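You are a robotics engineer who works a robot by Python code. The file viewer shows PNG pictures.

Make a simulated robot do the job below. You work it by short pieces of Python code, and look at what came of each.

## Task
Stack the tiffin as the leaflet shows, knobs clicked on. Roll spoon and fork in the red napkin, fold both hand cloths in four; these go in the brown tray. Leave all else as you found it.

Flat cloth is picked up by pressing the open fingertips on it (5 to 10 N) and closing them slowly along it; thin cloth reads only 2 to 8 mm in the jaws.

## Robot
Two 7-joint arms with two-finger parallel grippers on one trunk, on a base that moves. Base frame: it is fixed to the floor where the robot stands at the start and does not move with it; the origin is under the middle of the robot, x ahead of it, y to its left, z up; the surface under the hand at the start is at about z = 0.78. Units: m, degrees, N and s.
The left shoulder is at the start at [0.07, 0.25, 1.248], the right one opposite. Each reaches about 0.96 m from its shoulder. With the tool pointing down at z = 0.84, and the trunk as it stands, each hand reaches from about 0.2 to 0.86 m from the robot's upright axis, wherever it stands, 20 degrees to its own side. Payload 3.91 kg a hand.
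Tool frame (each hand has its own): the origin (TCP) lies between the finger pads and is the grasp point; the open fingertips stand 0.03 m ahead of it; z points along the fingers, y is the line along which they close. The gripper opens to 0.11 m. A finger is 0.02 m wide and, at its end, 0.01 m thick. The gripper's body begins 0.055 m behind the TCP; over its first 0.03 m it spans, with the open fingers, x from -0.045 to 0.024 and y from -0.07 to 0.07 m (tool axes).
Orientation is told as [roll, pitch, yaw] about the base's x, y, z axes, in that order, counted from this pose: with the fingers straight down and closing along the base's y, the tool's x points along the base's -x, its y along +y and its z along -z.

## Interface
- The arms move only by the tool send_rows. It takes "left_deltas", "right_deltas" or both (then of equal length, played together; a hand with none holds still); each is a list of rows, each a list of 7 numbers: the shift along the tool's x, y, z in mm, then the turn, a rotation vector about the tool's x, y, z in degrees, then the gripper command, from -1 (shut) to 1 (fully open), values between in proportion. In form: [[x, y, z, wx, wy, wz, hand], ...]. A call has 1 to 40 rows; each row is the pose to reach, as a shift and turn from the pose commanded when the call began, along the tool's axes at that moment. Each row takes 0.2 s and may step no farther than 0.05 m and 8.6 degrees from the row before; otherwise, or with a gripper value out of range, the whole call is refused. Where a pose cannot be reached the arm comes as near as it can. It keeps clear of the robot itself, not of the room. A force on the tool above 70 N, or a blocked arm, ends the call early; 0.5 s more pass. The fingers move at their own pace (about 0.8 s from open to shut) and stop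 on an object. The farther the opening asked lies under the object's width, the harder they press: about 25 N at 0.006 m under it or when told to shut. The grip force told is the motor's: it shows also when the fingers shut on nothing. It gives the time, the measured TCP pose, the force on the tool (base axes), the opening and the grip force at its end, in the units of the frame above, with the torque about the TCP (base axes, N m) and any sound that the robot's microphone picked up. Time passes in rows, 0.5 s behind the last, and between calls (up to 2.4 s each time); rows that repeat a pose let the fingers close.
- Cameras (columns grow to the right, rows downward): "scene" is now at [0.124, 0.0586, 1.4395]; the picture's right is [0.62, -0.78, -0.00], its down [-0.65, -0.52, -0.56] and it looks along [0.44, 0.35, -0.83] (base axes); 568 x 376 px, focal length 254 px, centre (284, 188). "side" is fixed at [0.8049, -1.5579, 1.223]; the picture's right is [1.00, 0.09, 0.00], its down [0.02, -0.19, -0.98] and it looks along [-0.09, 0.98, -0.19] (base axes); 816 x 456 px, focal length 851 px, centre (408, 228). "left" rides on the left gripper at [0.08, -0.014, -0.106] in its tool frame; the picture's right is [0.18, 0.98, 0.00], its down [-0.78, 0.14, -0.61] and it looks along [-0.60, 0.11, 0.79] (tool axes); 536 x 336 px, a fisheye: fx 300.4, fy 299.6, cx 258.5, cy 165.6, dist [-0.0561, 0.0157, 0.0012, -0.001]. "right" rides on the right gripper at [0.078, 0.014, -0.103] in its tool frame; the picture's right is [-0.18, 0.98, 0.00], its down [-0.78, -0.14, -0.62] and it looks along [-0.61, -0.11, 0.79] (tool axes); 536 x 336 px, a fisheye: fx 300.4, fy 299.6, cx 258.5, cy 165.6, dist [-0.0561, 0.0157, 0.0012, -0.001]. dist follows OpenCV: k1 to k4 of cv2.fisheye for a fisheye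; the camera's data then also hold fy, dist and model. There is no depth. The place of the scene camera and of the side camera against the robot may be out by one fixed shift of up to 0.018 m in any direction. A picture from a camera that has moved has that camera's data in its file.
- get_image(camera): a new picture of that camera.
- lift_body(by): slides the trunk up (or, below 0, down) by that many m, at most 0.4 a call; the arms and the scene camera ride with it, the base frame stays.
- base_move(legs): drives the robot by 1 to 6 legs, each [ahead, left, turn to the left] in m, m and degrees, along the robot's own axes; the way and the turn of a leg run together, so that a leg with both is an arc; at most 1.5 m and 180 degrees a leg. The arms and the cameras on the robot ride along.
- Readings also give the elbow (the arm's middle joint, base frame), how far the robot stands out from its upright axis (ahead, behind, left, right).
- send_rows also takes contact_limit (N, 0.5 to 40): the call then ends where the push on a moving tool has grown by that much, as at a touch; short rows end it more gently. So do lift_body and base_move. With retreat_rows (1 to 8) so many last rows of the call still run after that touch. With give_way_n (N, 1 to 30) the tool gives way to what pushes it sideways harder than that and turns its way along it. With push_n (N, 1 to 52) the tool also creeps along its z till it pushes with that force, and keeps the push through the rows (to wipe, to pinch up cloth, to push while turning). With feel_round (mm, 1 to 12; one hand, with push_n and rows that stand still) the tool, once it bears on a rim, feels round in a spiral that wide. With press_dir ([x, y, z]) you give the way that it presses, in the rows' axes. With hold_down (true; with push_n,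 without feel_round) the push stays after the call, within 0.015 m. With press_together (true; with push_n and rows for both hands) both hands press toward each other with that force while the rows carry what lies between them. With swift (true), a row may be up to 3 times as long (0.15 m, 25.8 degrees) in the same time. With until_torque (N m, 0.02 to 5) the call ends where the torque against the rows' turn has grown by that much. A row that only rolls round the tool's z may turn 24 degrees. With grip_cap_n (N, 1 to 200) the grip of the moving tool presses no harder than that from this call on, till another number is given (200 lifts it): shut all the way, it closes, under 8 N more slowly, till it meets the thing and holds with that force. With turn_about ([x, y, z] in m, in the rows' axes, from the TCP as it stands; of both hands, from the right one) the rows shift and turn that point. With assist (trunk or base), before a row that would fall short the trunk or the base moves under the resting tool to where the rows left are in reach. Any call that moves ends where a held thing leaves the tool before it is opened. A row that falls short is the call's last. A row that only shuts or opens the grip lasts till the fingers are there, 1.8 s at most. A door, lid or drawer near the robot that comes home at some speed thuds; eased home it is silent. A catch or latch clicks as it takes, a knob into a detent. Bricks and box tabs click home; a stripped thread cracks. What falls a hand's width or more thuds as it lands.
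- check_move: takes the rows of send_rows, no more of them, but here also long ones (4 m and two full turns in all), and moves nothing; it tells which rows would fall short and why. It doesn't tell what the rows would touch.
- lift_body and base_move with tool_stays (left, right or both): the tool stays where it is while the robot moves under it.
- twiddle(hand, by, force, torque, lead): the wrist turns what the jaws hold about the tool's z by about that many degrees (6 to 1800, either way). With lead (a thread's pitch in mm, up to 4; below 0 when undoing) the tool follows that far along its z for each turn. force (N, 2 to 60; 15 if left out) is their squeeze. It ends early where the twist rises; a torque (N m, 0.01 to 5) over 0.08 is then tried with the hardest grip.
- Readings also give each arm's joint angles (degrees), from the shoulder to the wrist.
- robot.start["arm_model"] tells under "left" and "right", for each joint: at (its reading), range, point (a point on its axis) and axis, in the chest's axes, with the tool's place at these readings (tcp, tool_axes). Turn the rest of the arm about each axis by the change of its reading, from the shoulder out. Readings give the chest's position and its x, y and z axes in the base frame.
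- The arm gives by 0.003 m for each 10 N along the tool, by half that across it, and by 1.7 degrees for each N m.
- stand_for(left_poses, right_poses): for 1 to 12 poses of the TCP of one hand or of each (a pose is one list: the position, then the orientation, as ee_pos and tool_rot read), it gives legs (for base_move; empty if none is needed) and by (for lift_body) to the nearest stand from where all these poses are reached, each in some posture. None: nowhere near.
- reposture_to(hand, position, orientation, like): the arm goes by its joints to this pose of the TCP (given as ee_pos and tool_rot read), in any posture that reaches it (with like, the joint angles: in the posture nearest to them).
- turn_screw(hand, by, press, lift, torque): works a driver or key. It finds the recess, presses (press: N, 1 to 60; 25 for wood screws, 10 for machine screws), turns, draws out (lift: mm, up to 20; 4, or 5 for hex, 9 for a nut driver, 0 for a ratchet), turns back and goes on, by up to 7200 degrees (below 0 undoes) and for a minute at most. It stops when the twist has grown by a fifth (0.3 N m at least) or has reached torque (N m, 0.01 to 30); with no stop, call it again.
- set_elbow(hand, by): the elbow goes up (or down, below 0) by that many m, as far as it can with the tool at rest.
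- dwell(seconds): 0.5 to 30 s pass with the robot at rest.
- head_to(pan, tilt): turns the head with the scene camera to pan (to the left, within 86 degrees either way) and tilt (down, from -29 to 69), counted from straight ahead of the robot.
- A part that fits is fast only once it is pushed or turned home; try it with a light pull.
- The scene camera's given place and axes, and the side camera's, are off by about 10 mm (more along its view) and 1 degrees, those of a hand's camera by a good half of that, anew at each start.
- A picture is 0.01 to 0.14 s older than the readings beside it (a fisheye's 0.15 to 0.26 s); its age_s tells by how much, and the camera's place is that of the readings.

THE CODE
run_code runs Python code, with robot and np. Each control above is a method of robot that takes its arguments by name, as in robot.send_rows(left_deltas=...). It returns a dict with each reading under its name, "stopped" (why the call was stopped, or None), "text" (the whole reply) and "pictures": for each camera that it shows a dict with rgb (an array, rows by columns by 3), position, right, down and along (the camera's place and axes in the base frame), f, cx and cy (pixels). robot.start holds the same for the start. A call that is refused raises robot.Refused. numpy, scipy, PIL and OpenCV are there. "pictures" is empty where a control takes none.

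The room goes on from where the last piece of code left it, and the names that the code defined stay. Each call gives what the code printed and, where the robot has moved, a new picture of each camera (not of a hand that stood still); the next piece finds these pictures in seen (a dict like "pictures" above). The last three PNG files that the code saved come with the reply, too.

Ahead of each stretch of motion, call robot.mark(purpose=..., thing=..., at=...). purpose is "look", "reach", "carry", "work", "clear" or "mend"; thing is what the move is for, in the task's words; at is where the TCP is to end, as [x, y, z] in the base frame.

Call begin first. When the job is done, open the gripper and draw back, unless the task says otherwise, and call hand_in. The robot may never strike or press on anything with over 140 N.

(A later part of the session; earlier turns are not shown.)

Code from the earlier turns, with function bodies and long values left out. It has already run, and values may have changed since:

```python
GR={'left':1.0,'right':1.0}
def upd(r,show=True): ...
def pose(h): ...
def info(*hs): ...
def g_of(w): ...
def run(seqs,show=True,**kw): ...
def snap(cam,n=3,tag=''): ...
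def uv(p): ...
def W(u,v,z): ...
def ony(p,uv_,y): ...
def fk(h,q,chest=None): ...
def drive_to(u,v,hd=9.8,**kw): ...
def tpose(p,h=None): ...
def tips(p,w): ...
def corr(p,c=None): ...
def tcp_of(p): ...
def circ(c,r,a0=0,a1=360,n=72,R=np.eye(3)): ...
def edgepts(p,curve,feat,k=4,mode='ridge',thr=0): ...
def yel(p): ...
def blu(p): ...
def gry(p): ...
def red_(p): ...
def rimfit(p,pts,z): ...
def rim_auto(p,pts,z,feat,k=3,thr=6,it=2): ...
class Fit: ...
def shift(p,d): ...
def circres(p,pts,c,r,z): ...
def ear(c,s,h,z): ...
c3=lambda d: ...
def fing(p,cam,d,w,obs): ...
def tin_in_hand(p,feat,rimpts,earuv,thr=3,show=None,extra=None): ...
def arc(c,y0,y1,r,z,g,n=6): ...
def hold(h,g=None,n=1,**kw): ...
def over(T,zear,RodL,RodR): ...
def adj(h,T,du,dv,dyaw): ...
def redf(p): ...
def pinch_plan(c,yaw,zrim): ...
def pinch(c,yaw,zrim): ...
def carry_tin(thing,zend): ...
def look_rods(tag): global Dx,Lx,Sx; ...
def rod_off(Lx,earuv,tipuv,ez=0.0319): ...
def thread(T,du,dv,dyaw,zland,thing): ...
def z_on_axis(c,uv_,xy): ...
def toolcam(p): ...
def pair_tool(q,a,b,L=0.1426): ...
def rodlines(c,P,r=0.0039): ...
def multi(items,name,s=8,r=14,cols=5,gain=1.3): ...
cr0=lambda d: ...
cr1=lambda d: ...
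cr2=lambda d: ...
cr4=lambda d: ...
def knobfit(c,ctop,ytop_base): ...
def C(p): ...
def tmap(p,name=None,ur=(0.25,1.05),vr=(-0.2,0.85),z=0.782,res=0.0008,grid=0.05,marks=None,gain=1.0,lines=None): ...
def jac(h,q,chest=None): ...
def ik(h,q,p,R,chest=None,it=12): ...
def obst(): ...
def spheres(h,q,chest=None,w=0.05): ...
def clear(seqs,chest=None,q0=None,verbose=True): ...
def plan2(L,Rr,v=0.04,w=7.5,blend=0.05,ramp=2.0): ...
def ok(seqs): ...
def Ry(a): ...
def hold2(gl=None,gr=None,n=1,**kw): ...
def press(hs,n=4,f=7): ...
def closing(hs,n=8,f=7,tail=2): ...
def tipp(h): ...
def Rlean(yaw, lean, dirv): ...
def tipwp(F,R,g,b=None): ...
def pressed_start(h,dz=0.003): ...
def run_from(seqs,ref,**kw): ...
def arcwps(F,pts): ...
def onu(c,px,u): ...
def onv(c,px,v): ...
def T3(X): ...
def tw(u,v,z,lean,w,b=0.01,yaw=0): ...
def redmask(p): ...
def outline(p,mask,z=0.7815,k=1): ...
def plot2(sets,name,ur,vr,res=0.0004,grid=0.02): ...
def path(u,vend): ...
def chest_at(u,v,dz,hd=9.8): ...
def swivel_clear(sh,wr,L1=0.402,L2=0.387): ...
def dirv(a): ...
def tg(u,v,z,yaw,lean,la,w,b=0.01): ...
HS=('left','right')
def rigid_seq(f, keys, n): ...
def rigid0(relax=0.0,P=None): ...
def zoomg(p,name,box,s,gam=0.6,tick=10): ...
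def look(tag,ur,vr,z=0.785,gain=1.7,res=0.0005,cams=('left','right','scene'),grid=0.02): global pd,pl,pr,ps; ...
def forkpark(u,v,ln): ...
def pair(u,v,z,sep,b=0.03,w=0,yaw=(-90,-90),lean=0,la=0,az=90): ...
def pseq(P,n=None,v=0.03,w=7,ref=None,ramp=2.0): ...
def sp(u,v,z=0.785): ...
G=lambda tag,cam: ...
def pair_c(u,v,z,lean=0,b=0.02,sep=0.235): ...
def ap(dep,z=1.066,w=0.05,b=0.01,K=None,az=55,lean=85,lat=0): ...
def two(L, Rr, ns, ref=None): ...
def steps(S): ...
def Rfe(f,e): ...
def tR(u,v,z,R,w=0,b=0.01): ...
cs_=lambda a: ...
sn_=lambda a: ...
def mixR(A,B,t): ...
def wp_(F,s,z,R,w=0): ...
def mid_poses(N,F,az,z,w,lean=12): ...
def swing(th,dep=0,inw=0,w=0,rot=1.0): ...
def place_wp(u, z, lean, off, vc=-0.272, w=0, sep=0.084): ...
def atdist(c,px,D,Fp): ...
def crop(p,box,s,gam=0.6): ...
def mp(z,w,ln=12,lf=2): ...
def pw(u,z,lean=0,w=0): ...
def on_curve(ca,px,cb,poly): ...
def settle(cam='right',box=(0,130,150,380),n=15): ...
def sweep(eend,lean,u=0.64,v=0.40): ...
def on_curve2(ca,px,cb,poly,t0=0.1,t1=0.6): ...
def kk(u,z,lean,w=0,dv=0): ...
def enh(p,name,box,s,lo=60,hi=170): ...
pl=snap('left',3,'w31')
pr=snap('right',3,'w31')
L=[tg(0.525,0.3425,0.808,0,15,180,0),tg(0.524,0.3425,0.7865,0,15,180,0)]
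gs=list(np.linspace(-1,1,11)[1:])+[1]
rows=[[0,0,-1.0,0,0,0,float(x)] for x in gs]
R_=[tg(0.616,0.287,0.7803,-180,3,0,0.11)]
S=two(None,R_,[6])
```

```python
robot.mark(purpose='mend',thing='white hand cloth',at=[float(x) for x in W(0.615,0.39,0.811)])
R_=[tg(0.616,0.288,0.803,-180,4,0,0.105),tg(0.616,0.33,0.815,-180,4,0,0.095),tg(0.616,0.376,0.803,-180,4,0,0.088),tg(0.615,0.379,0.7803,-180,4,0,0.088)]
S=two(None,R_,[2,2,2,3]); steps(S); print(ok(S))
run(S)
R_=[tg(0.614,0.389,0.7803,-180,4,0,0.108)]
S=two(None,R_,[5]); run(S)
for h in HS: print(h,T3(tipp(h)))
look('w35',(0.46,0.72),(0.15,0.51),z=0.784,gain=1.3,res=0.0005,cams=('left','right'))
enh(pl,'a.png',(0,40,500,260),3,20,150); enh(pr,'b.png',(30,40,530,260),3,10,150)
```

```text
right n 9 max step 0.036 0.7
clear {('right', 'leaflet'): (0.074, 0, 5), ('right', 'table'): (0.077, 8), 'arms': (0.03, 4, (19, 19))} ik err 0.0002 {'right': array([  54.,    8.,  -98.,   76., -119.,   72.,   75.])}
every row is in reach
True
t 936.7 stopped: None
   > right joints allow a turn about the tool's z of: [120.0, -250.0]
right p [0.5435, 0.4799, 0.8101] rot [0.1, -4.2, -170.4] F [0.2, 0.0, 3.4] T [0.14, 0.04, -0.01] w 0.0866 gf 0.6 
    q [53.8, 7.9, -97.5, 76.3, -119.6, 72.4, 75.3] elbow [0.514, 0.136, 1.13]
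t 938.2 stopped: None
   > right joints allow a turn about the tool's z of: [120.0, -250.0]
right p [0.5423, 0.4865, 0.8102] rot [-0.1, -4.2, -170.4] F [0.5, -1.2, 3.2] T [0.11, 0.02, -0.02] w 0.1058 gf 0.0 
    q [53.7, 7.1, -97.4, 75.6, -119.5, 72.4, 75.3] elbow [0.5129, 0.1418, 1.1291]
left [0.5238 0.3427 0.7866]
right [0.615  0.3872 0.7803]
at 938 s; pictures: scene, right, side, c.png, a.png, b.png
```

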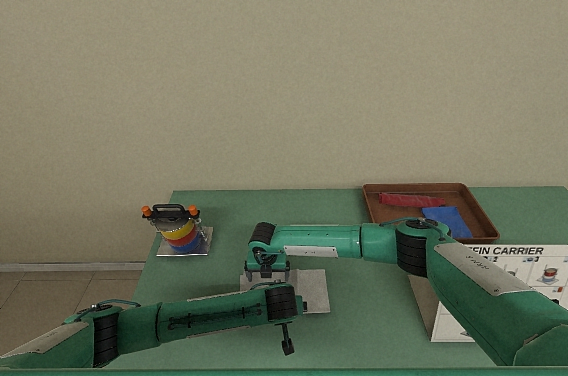

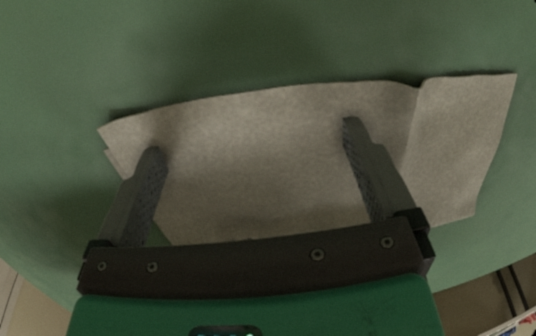

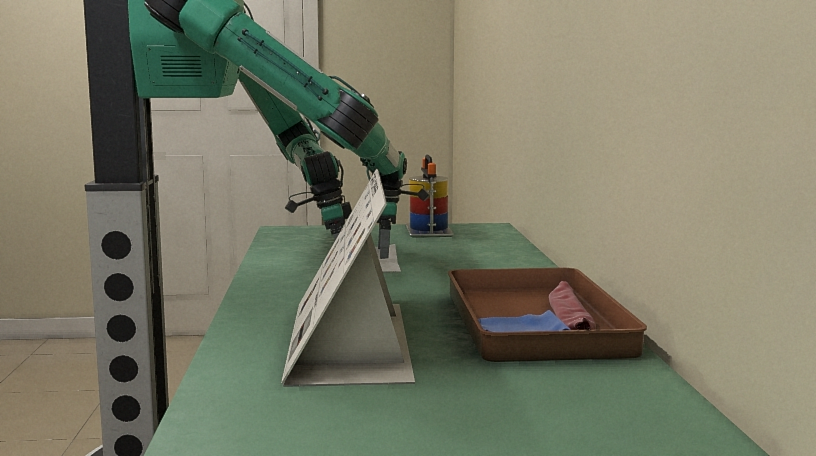

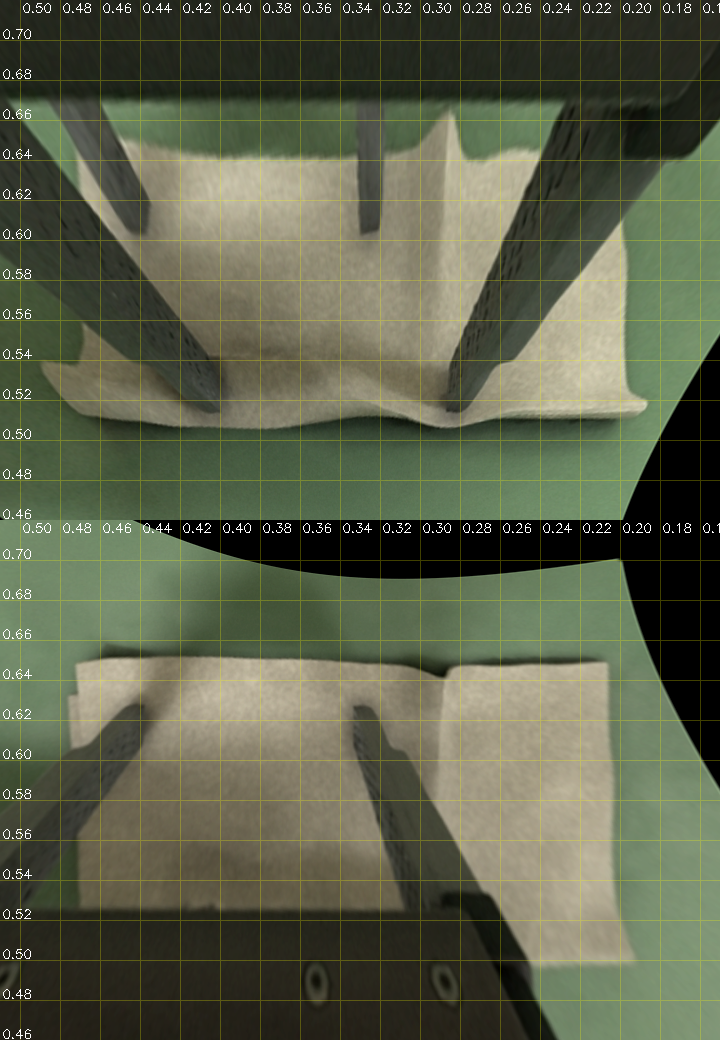

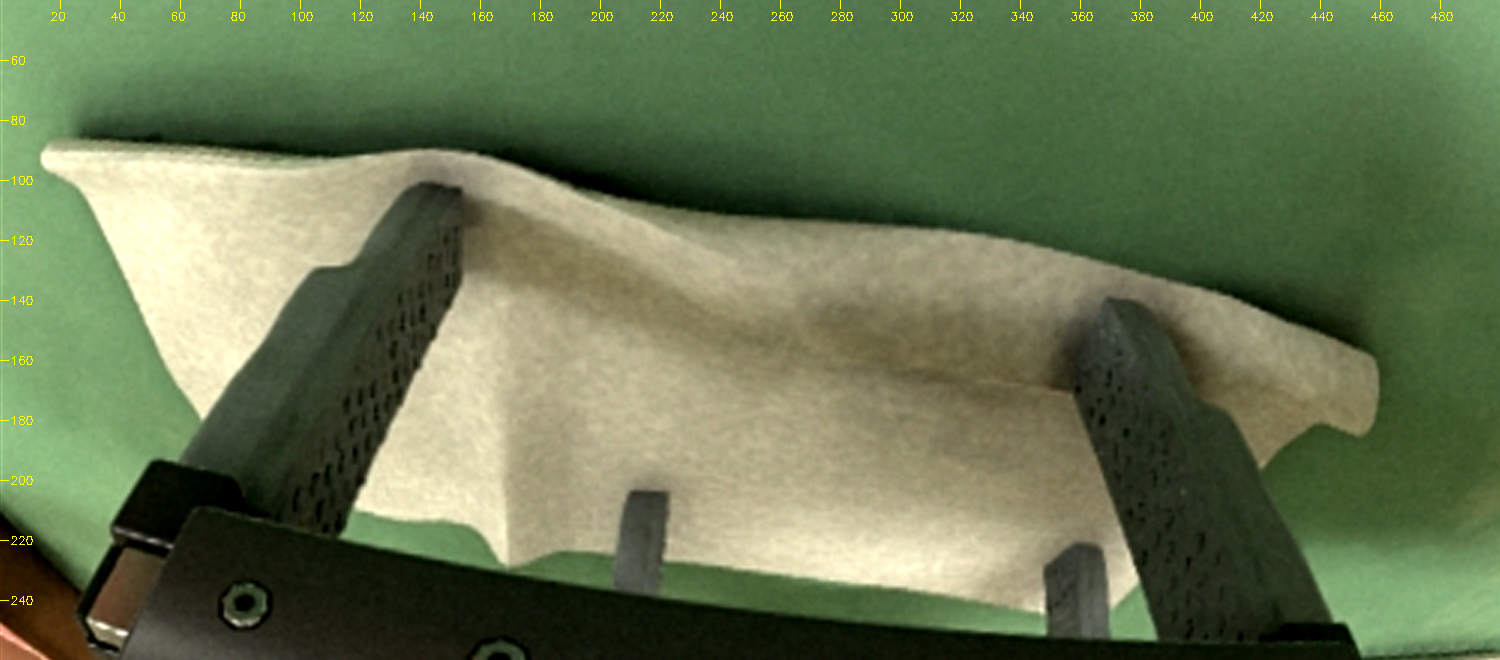

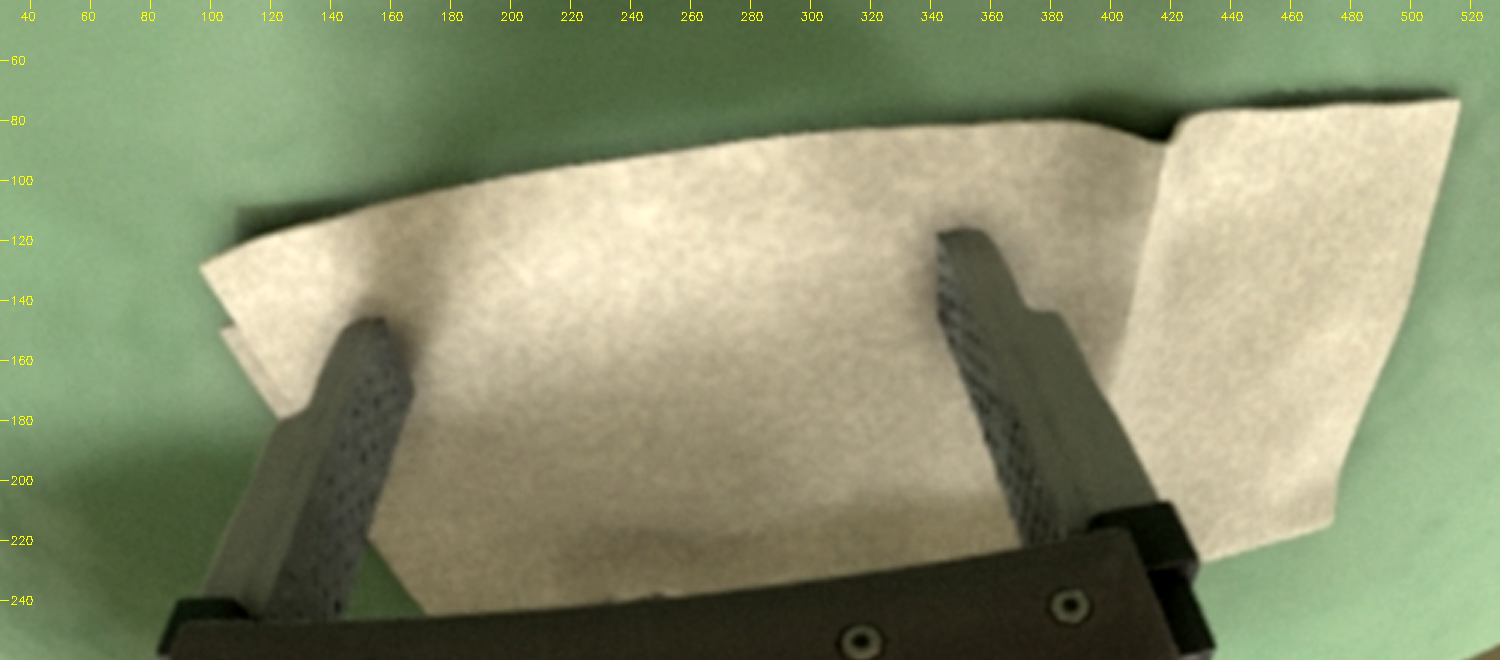

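```python
robot.mark(purpose='mend',thing='white hand cloth',at=[float(x) for x in W(0.566,0.336,0.812)])
L=[tg(0.524,0.342,0.803,0,15,180,0.105),tg(0.524,0.338,0.812,0,15,180,0.08),tg(0.525,0.3345,0.803,0,15,180,0.06),tg(0.524,0.334,0.7842,0,15,180,0.06)]
R_=[tg(0.614,0.385,0.80,-180,5,0,0.102),tg(0.612,0.362,0.81,-180,6,0,0.08),tg(0.610,0.340,0.80,-180,6,0,0.06),tg(0.609,0.3385,0.7805,-180,6,0,0.06)]
S=two(L,R_,[2,2,2,3]); steps(S); g=ok(S); print(g)
if g:
    run(S,show=False); info()
    press(['left','right'],4,8)
    for h in HS: print(h,T3(tipp(h)))
    look('w36',(0.46,0.72),(0.15,0.51),z=0.784,gain=1.3,res=0.0005,cams=('left','right'))
```

```text
left n 9 max step 0.008 0.1
right n 9 max step 0.018 0.7
[0.101, 0.1, 0.098, 0.092, 0.087, 0.085, 0.085, 0.085, 0.085]
clear {('left', 'table'): (0.077, 8), ('right', 'leaflet'): (0.08, 7, 5), ('right', 'table'): (0.076, 8), 'arms': (0.019, 8, (19, 19))} ik err 0.0001 {'left': array([ 28.,  19., -83., 102.,  16., -85.,  82.]), 'right': array([  54.,   13.,  -97.,   80., -118.,   72.,   73.])}
every row is in reach
True
left p [0.4521, 0.4168, 0.8136] rot [0.0, -14.7, 9.6] F [0.5, 0.3, 0.9] T [-0.05, 0.09, 0.0] w 0.058 gf 0.1 
    q [27.9, 19.3, -82.1, 102.7, 15.6, -85.5, 81.0] elbow [0.269, 0.753, 1.029]
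right p [0.5443, 0.4384, 0.8105] rot [0.2, -5.8, -170.0] F [0.6, -0.1, 2.0] T [0.09, 0.03, -0.02] w 0.0604 gf 0.0 
    q [54.4, 13.3, -98.3, 81.0, -117.8, 72.0, 74.1] elbow [0.5189, 0.099, 1.1359]
t 942.3 stopped: None
   > left joints allow a turn about the tool's z of: [170.0, -140.0]
   > right joints allow a turn about the tool's z of: [130.0, -250.0]
left p [0.4526, 0.4159, 0.8127] rot [-0.2, -15.1, 10.0] F [0.7, 1.5, 9.1] T [-0.09, 0.1, -0.05] w 0.0576 gf 0.1 
    q [27.7, 19.2, -82.0, 102.4, 15.1, -85.1, 81.2] elbow [0.268, 0.7521, 1.0291]
right p [0.5444, 0.4389, 0.81] rot [0.0, -5.7, -170.0] F [0.0, -2.2, 9.6] T [0.19, 0.01, -0.01] w 0.0602 gf 0.1 
    q [54.3, 13.3, -98.2, 80.8, -117.9, 71.7, 73.9] elbow [0.518, 0.099, 1.1351]
left [0.5246 0.3327 0.7837]
right [0.6082 0.3398 0.7801]
at 942 s; pictures: scene, right, left, side, c.png
```

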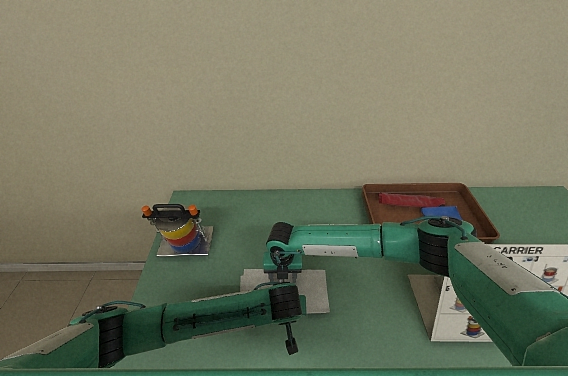

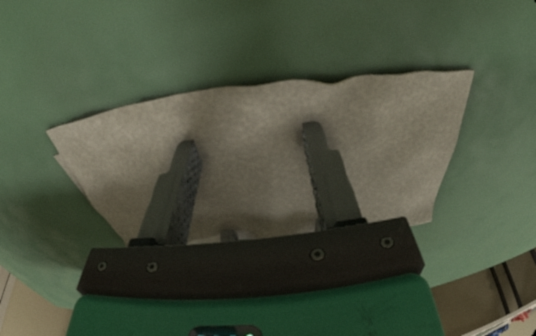

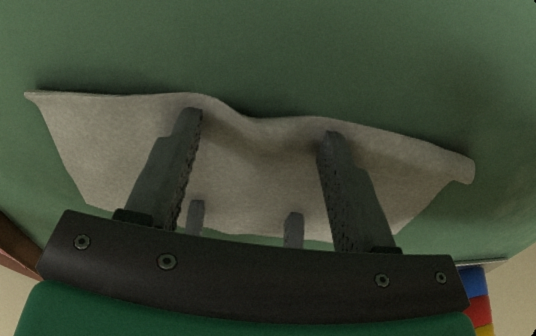

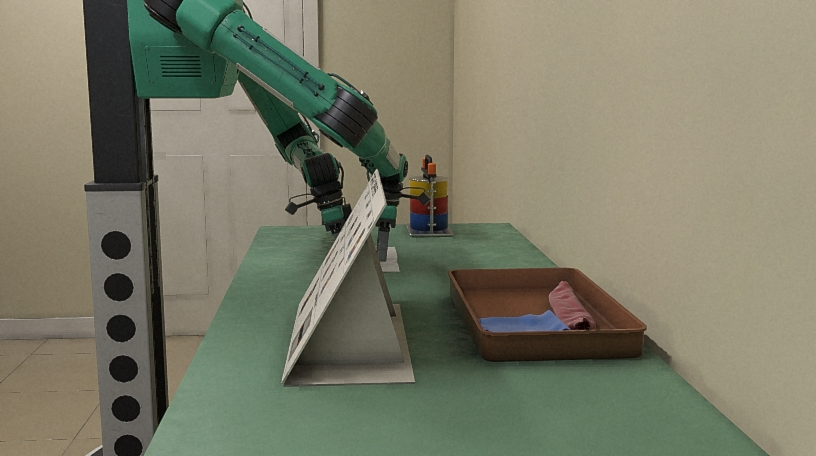

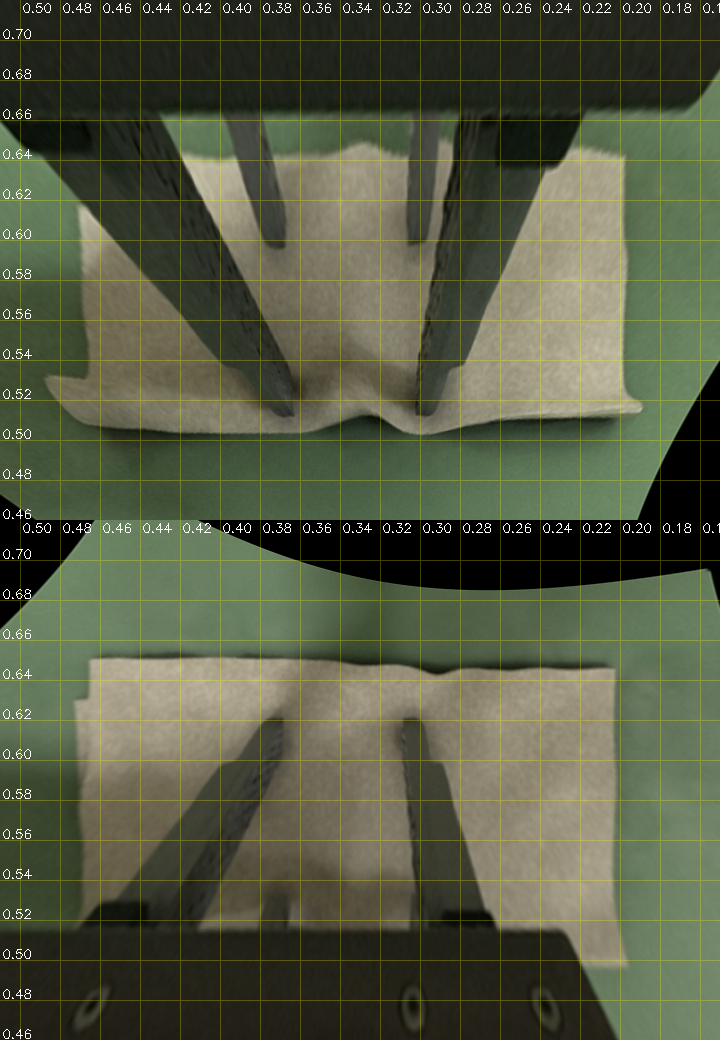

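```python
robot.mark(purpose='mend',thing='white hand cloth',at=[float(x) for x in W(0.566,0.336,0.811)])
closing(['left','right'],11,8)
for h in HS: print(h,T3(tipp(h)))
look('w37',(0.46,0.72),(0.15,0.51),z=0.784,gain=1.3,res=0.0005,cams=('left','right'))
enh(pl,'a.png',(40,60,480,260),3,20,150); enh(pr,'b.png',(40,40,480,260),3,10,150)
```

```text
t 945.5 stopped: None
   > left joints allow a turn about the tool's z of: [170.0, -140.0]
   > right joints allow a turn about the tool's z of: [130.0, -250.0]
left p [0.4536, 0.4164, 0.8128] rot [0.0, -14.9, 9.6] F [1.2, 1.2, 6.4] T [0.03, 0.07, -0.02] w 0.0032 gf 25.5 
    q [27.8, 19.1, -81.9, 102.3, 15.3, -85.3, 80.7] elbow [0.2692, 0.7521, 1.029]
right p [0.5445, 0.4388, 0.81] rot [-0.1, -5.8, -170.1] F [0.2, 0.3, 6.5] T [0.05, 0.04, 0.0] w 0.0106 gf 18.1 
    q [54.3, 13.3, -98.2, 80.8, -117.8, 71.8, 73.9] elbow [0.518, 0.099, 1.1351]
left [0.5256 0.3331 0.7838]
right [0.6082 0.3398 0.7802]
at 946 s; pictures: scene, right, left, side, c.png, a.png, b.png
```

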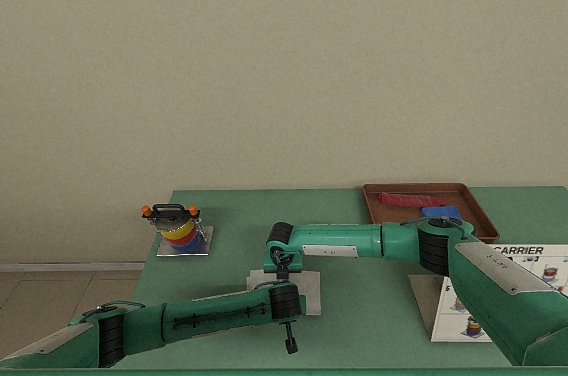

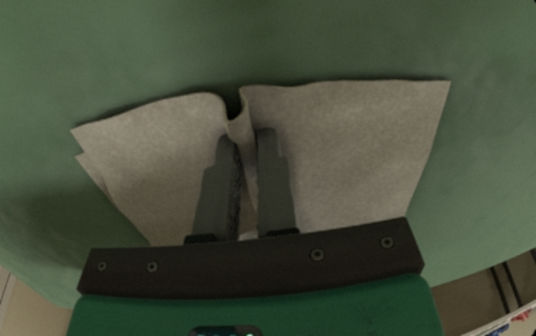

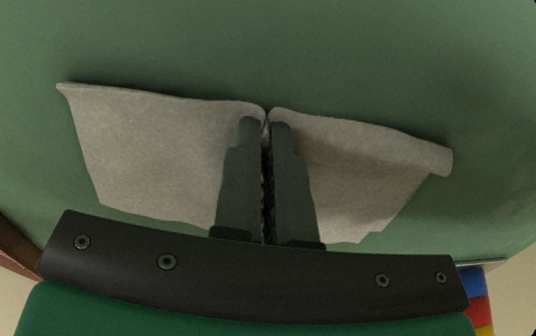

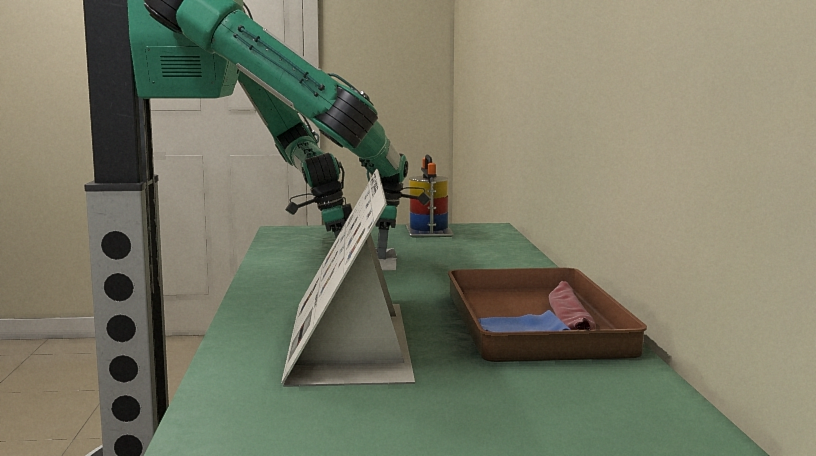

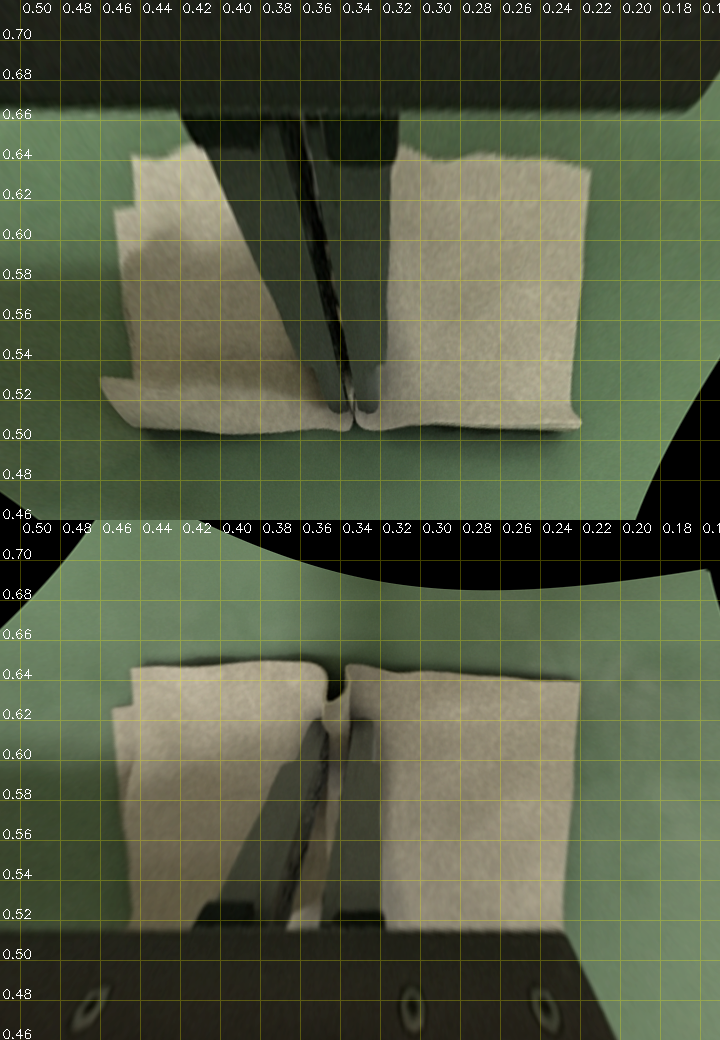

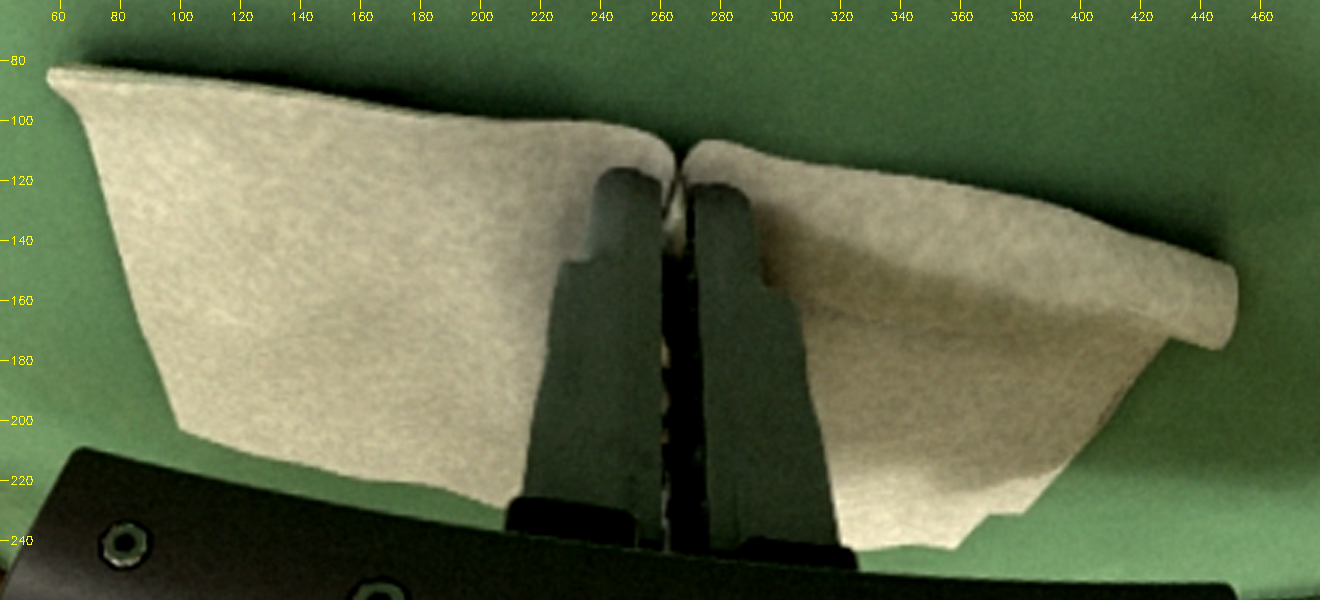

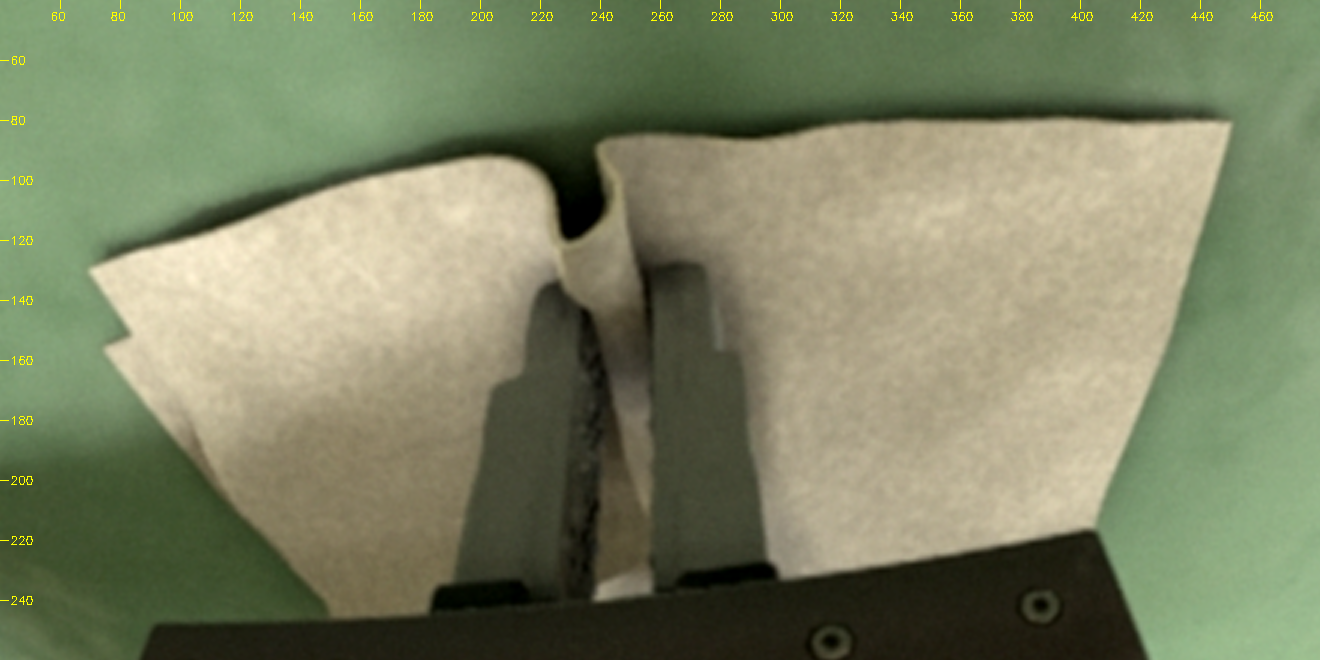

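```python
robot.mark(purpose='mend',thing='white hand cloth',at=[float(x) for x in pose('right')[0]])
r=upd(robot.send_rows(right_deltas=[[0,0,0,0,0,0,-1]]*4,push_n=3,grip_cap_n=22)); info()
for h in HS: print(h,T3(tipp(h)))
pr=snap('right',2,'w38'); enh(pr,'b.png',(40,40,480,260),3,10,150)
```

```text
t 946.6 stopped: None
   > right joints allow a turn about the tool's z of: [130.0, -250.0]
left p [0.4535, 0.4165, 0.8128] rot [-0.1, -15.0, 9.6] F [0.8, 1.2, 6.9] T [-0.03, 0.09, -0.02] w 0.0032 gf 25.6 
    q [27.7, 19.2, -81.9, 102.4, 15.2, -85.3, 80.8] elbow [0.2692, 0.7521, 1.029]
right p [0.544, 0.4382, 0.8105] rot [0.1, -5.9, -170.1] F [0.3, 0.5, 2.6] T [0.04, 0.07, -0.02] w 0.0104 gf 18.1 
    q [54.3, 13.4, -98.2, 81.0, -117.8, 71.9, 74.0] elbow [0.5181, 0.0979, 1.1349]
left [0.5255 0.3332 0.7838]
right [0.6076 0.3392 0.7807]
at 947 s; pictures: scene, side, b.png
```

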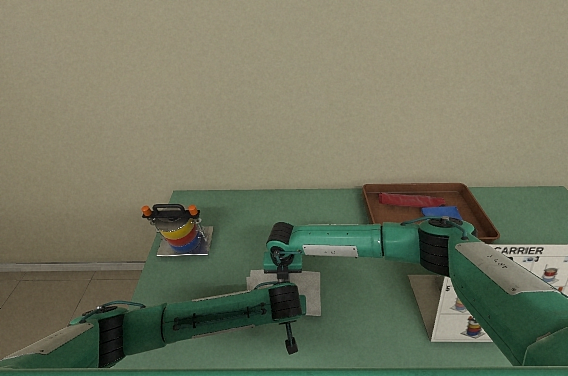

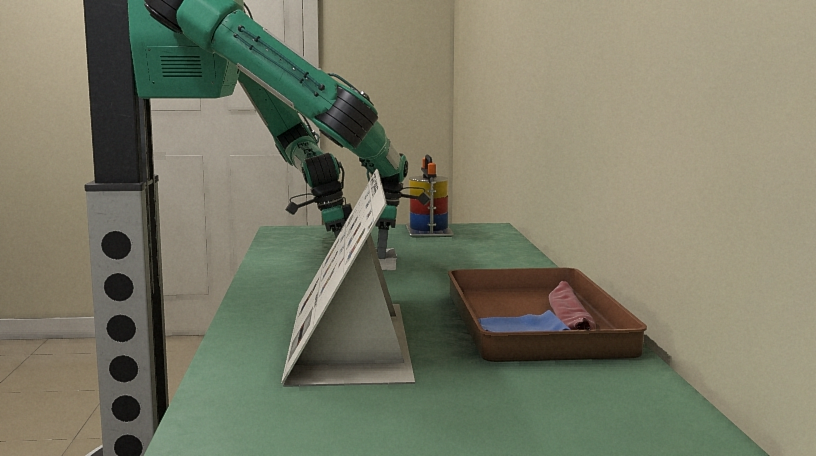

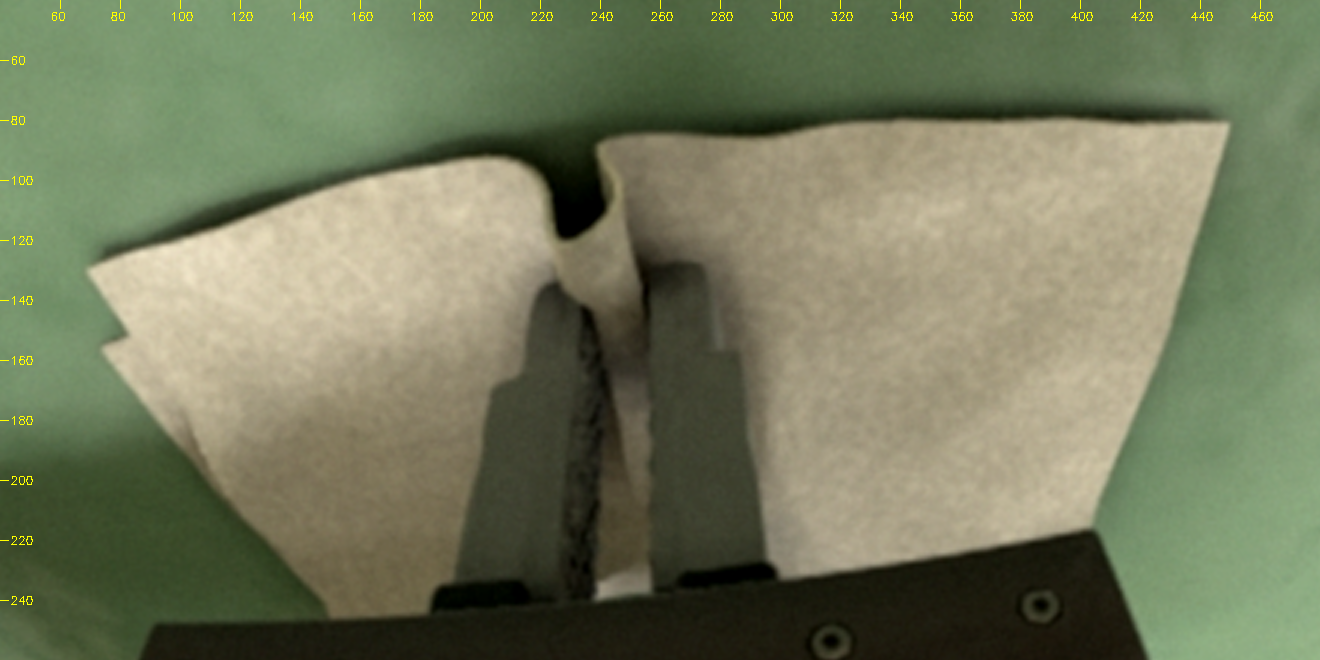

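```python
robot.mark(purpose='mend',thing='white hand cloth',at=[float(x) for x in pose('right')[0]])
r=upd(robot.send_rows(right_deltas=[[0,0,0,0,0,0,-1]]*4,push_n=5,grip_cap_n=32)); info('right')
for h in HS: print(h,T3(tipp(h)))
pr=snap('right',2,'w39'); enh(pr,'b.png',(160,60,340,260),5,0,130)
```

```text
t 947.6 stopped: None
   > right joints allow a turn about the tool's z of: [130.0, -250.0]
right p [0.5442, 0.4385, 0.8103] rot [0.1, -5.9, -170.1] F [-0.9, -0.4, 4.9] T [0.03, 0.08, -0.02] w 0.0104 gf 18.3 
    q [54.3, 13.3, -98.1, 80.8, -117.7, 72.0, 73.8] elbow [0.5181, 0.0989, 1.135]
left [0.5255 0.3332 0.7838]
right [0.6078 0.3394 0.7805]
at 948 s; pictures: scene, side, b.png
```

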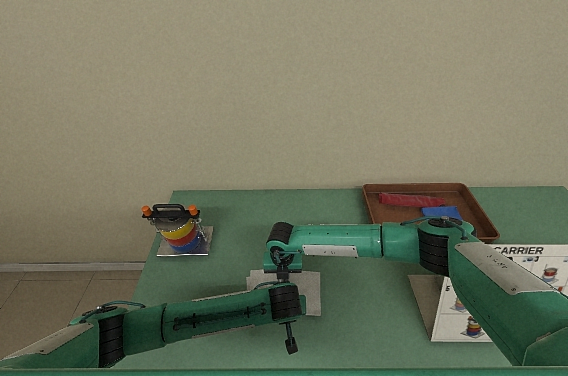

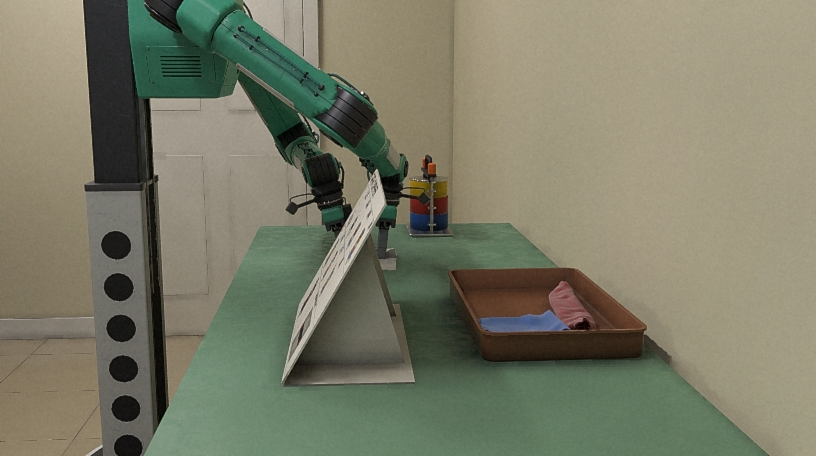

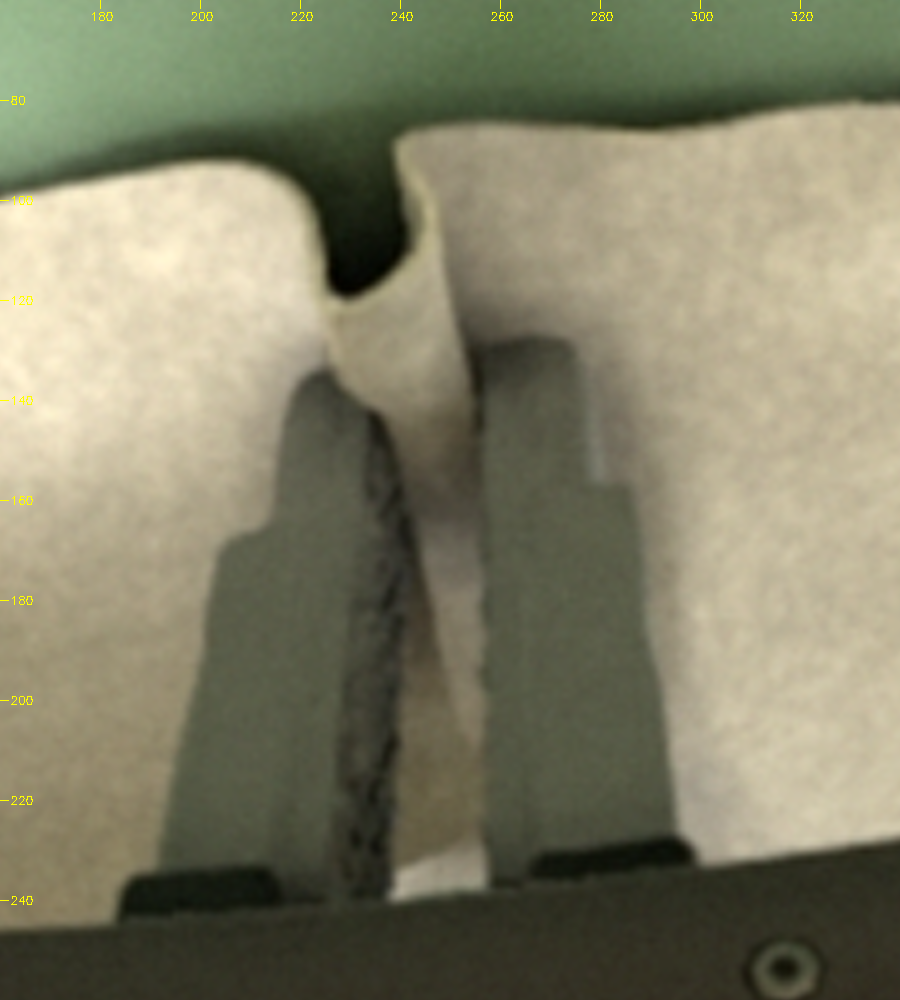

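```python
robot.mark(purpose='mend',thing='white hand cloth',at=[float(x) for x in pose('right')[0]])
r=upd(robot.send_rows(right_deltas=[[0,0,0,0,0,0,g_of(0.016)]]+[[0,0,0,0,0,0,-1]]*4,push_n=5,grip_cap_n=200)); info('right')
for h in HS: print(h,T3(tipp(h)))
pr=snap('right',2,'w40'); enh(pr,'b.png',(160,60,340,260),5,0,130)
```

```text
t 949.6 stopped: None
   > right joints allow a turn about the tool's z of: [130.0, -250.0]
right p [0.5441, 0.4381, 0.8103] rot [-0.1, -5.9, -169.9] F [0.2, 0.6, 4.8] T [0.05, 0.02, -0.03] w 0.0098 gf 23.4 
    q [54.3, 13.5, -98.1, 80.9, -117.7, 71.8, 73.6] elbow [0.518, 0.0981, 1.135]
left [0.5255 0.3332 0.7838]
right [0.6076 0.3391 0.7805]
at 950 s; pictures: scene, side, b.png
```

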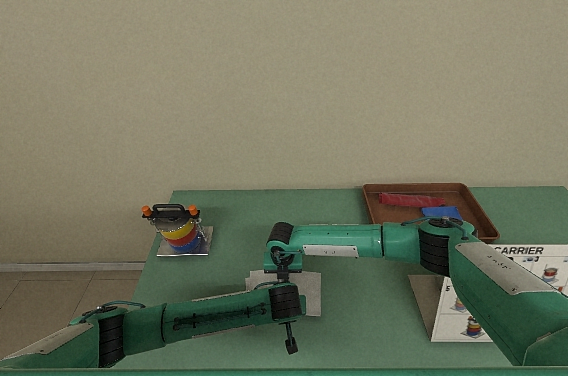

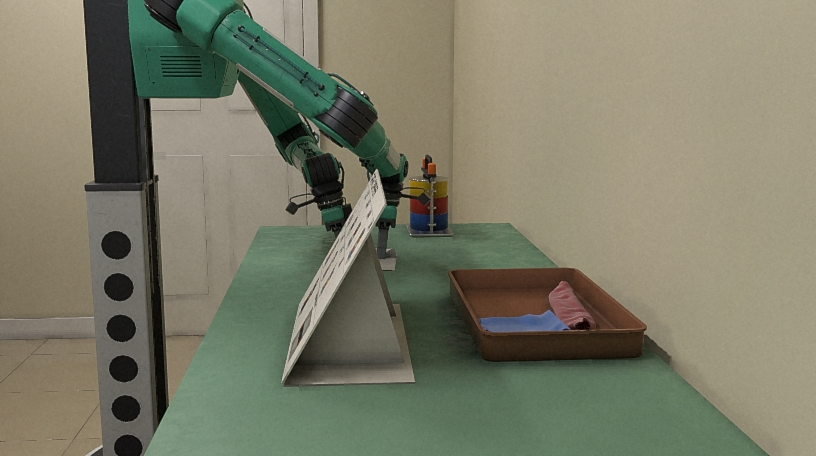

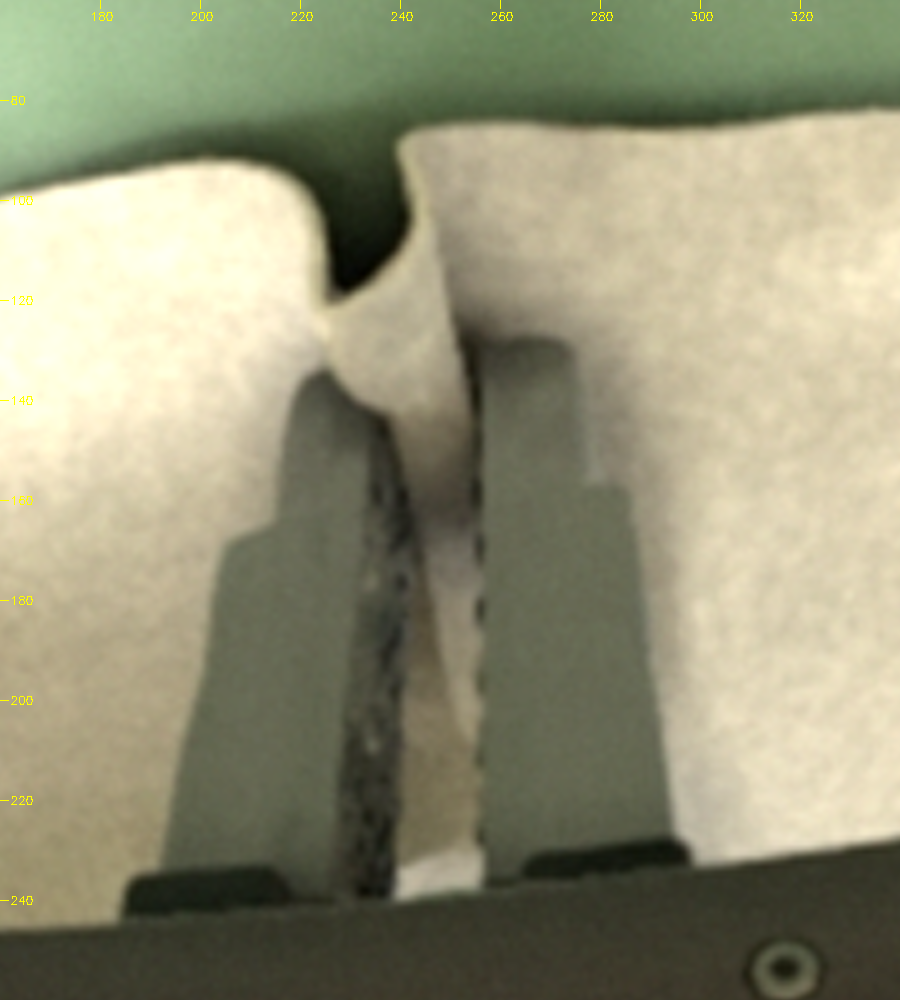

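```python
robot.mark(purpose='mend',thing='white hand cloth',at=[float(x) for x in pose('right')[0]])
r=upd(robot.send_rows(right_deltas=[[0,0,0,0,0,0,g_of(0.015)]]+[[0,0,0,0,0,0,-1]]*5,push_n=5,grip_cap_n=48)); info('right')
for h in HS: print(h,T3(tipp(h)))
pr=snap('right',2,'w41'); enh(pr,'b.png',(160,60,340,260),5,0,130)
```

```text
t 951.6 stopped: None
   > right joints allow a turn about the tool's z of: [130.0, -250.0]
right p [0.5443, 0.4384, 0.8103] rot [0.1, -5.9, -169.8] F [0.3, 0.6, 4.8] T [0.09, 0.03, -0.03] w 0.0096 gf 23.9 
    q [54.3, 13.3, -98.2, 80.8, -117.7, 72.0, 73.5] elbow [0.5181, 0.099, 1.135]
left [0.5255 0.3332 0.7838]
right [0.6079 0.3393 0.7805]
at 952 s; pictures: scene, side, b.png
```

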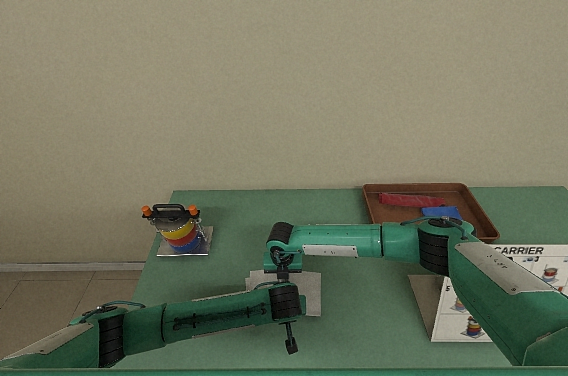

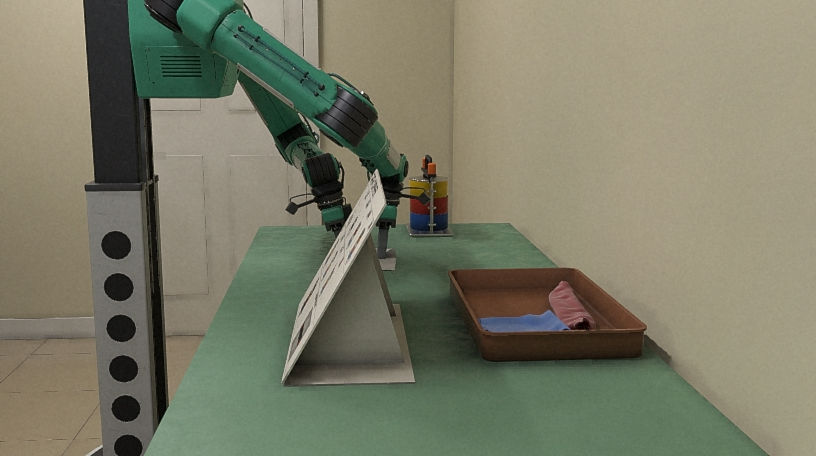

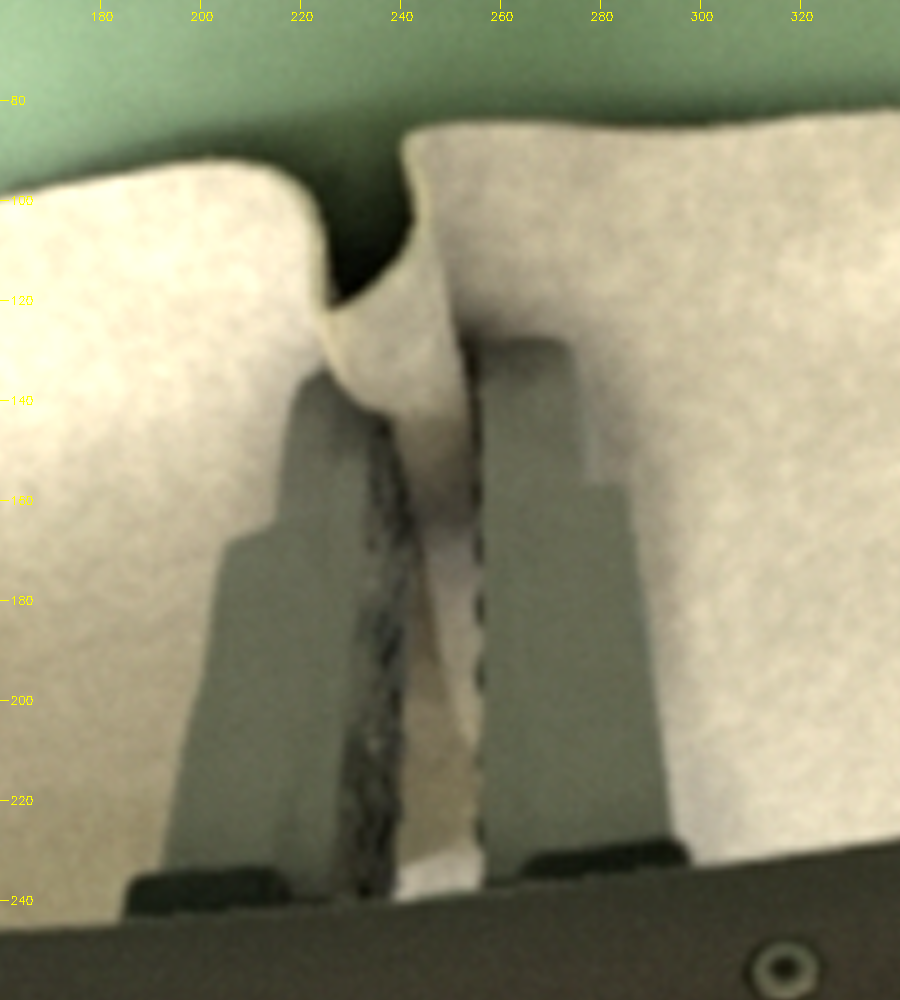

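```python
robot.mark(purpose='mend',thing='white hand cloth',at=[float(x) for x in W(0.61,0.343,0.81)])
R_=[tg(0.608,0.3405,0.7845,-180,6,0,0.012),tg(0.608,0.343,0.7845,-180,6,0,0.023),tg(0.608,0.3432,0.7793,-180,6,0,0.023)]
S=two(None,R_,[2,2,2]); run(S)
pr=snap('right',2,'w42'); enh(pr,'a.png',(160,60,340,260),4,0,130)
a={'right_deltas':[[0,0,0,0,0,0,float(x)] for x in list(np.linspace(GR['right'],-1,6)[1:])+[-1]*2]}
r=upd(robot.send_rows(**a,push_n=7,grip_cap_n=200)); GR['right']=-1; info()
for h in HS: print(h,T3(tipp(h)))
look('w43',(0.46,0.72),(0.15,0.51),z=0.784,gain=1.3,res=0.0005,cams=('left','right')); enh(pr,'b.png',(160,60,340,260),4,0,130)
```

```text
t 953.1 stopped: None
   > right joints allow a turn about the tool's z of: [130.0, -250.0]
right p [0.5439, 0.4424, 0.8099] rot [0.1, -6.0, -170.3] F [-0.4, -1.9, 9.7] T [0.07, 0.0, -0.03] w 0.0224 gf 0.0 
    q [54.2, 12.8, -98.0, 80.2, -117.6, 72.1, 73.9] elbow [0.518, 0.103, 1.1349]
t 960.3 stopped: None
   > right joints allow a turn about the tool's z of: [130.0, -250.0]
left p [0.4534, 0.4164, 0.8128] rot [-0.1, -15.0, 9.6] F [0.9, 1.3, 6.9] T [-0.03, 0.06, -0.02] w 0.0032 gf 24.8 
    q [27.7, 19.1, -81.9, 102.4, 15.2, -85.2, 80.8] elbow [0.2689, 0.7522, 1.0292]
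right p [0.5444, 0.4432, 0.8101] rot [-0.2, -5.8, -170.2] F [-0.4, -0.2, 6.5] T [0.06, 0.03, -0.03] w 0.0096 gf 25.1 
    q [54.2, 12.8, -97.9, 80.3, -117.8, 71.8, 74.0] elbow [0.5182, 0.1019, 1.1339]
left [0.5254 0.3331 0.7838]
right [0.6089 0.3442 0.7803]
at 960 s; pictures: scene, right, side, a.png, c.png, b.png
```

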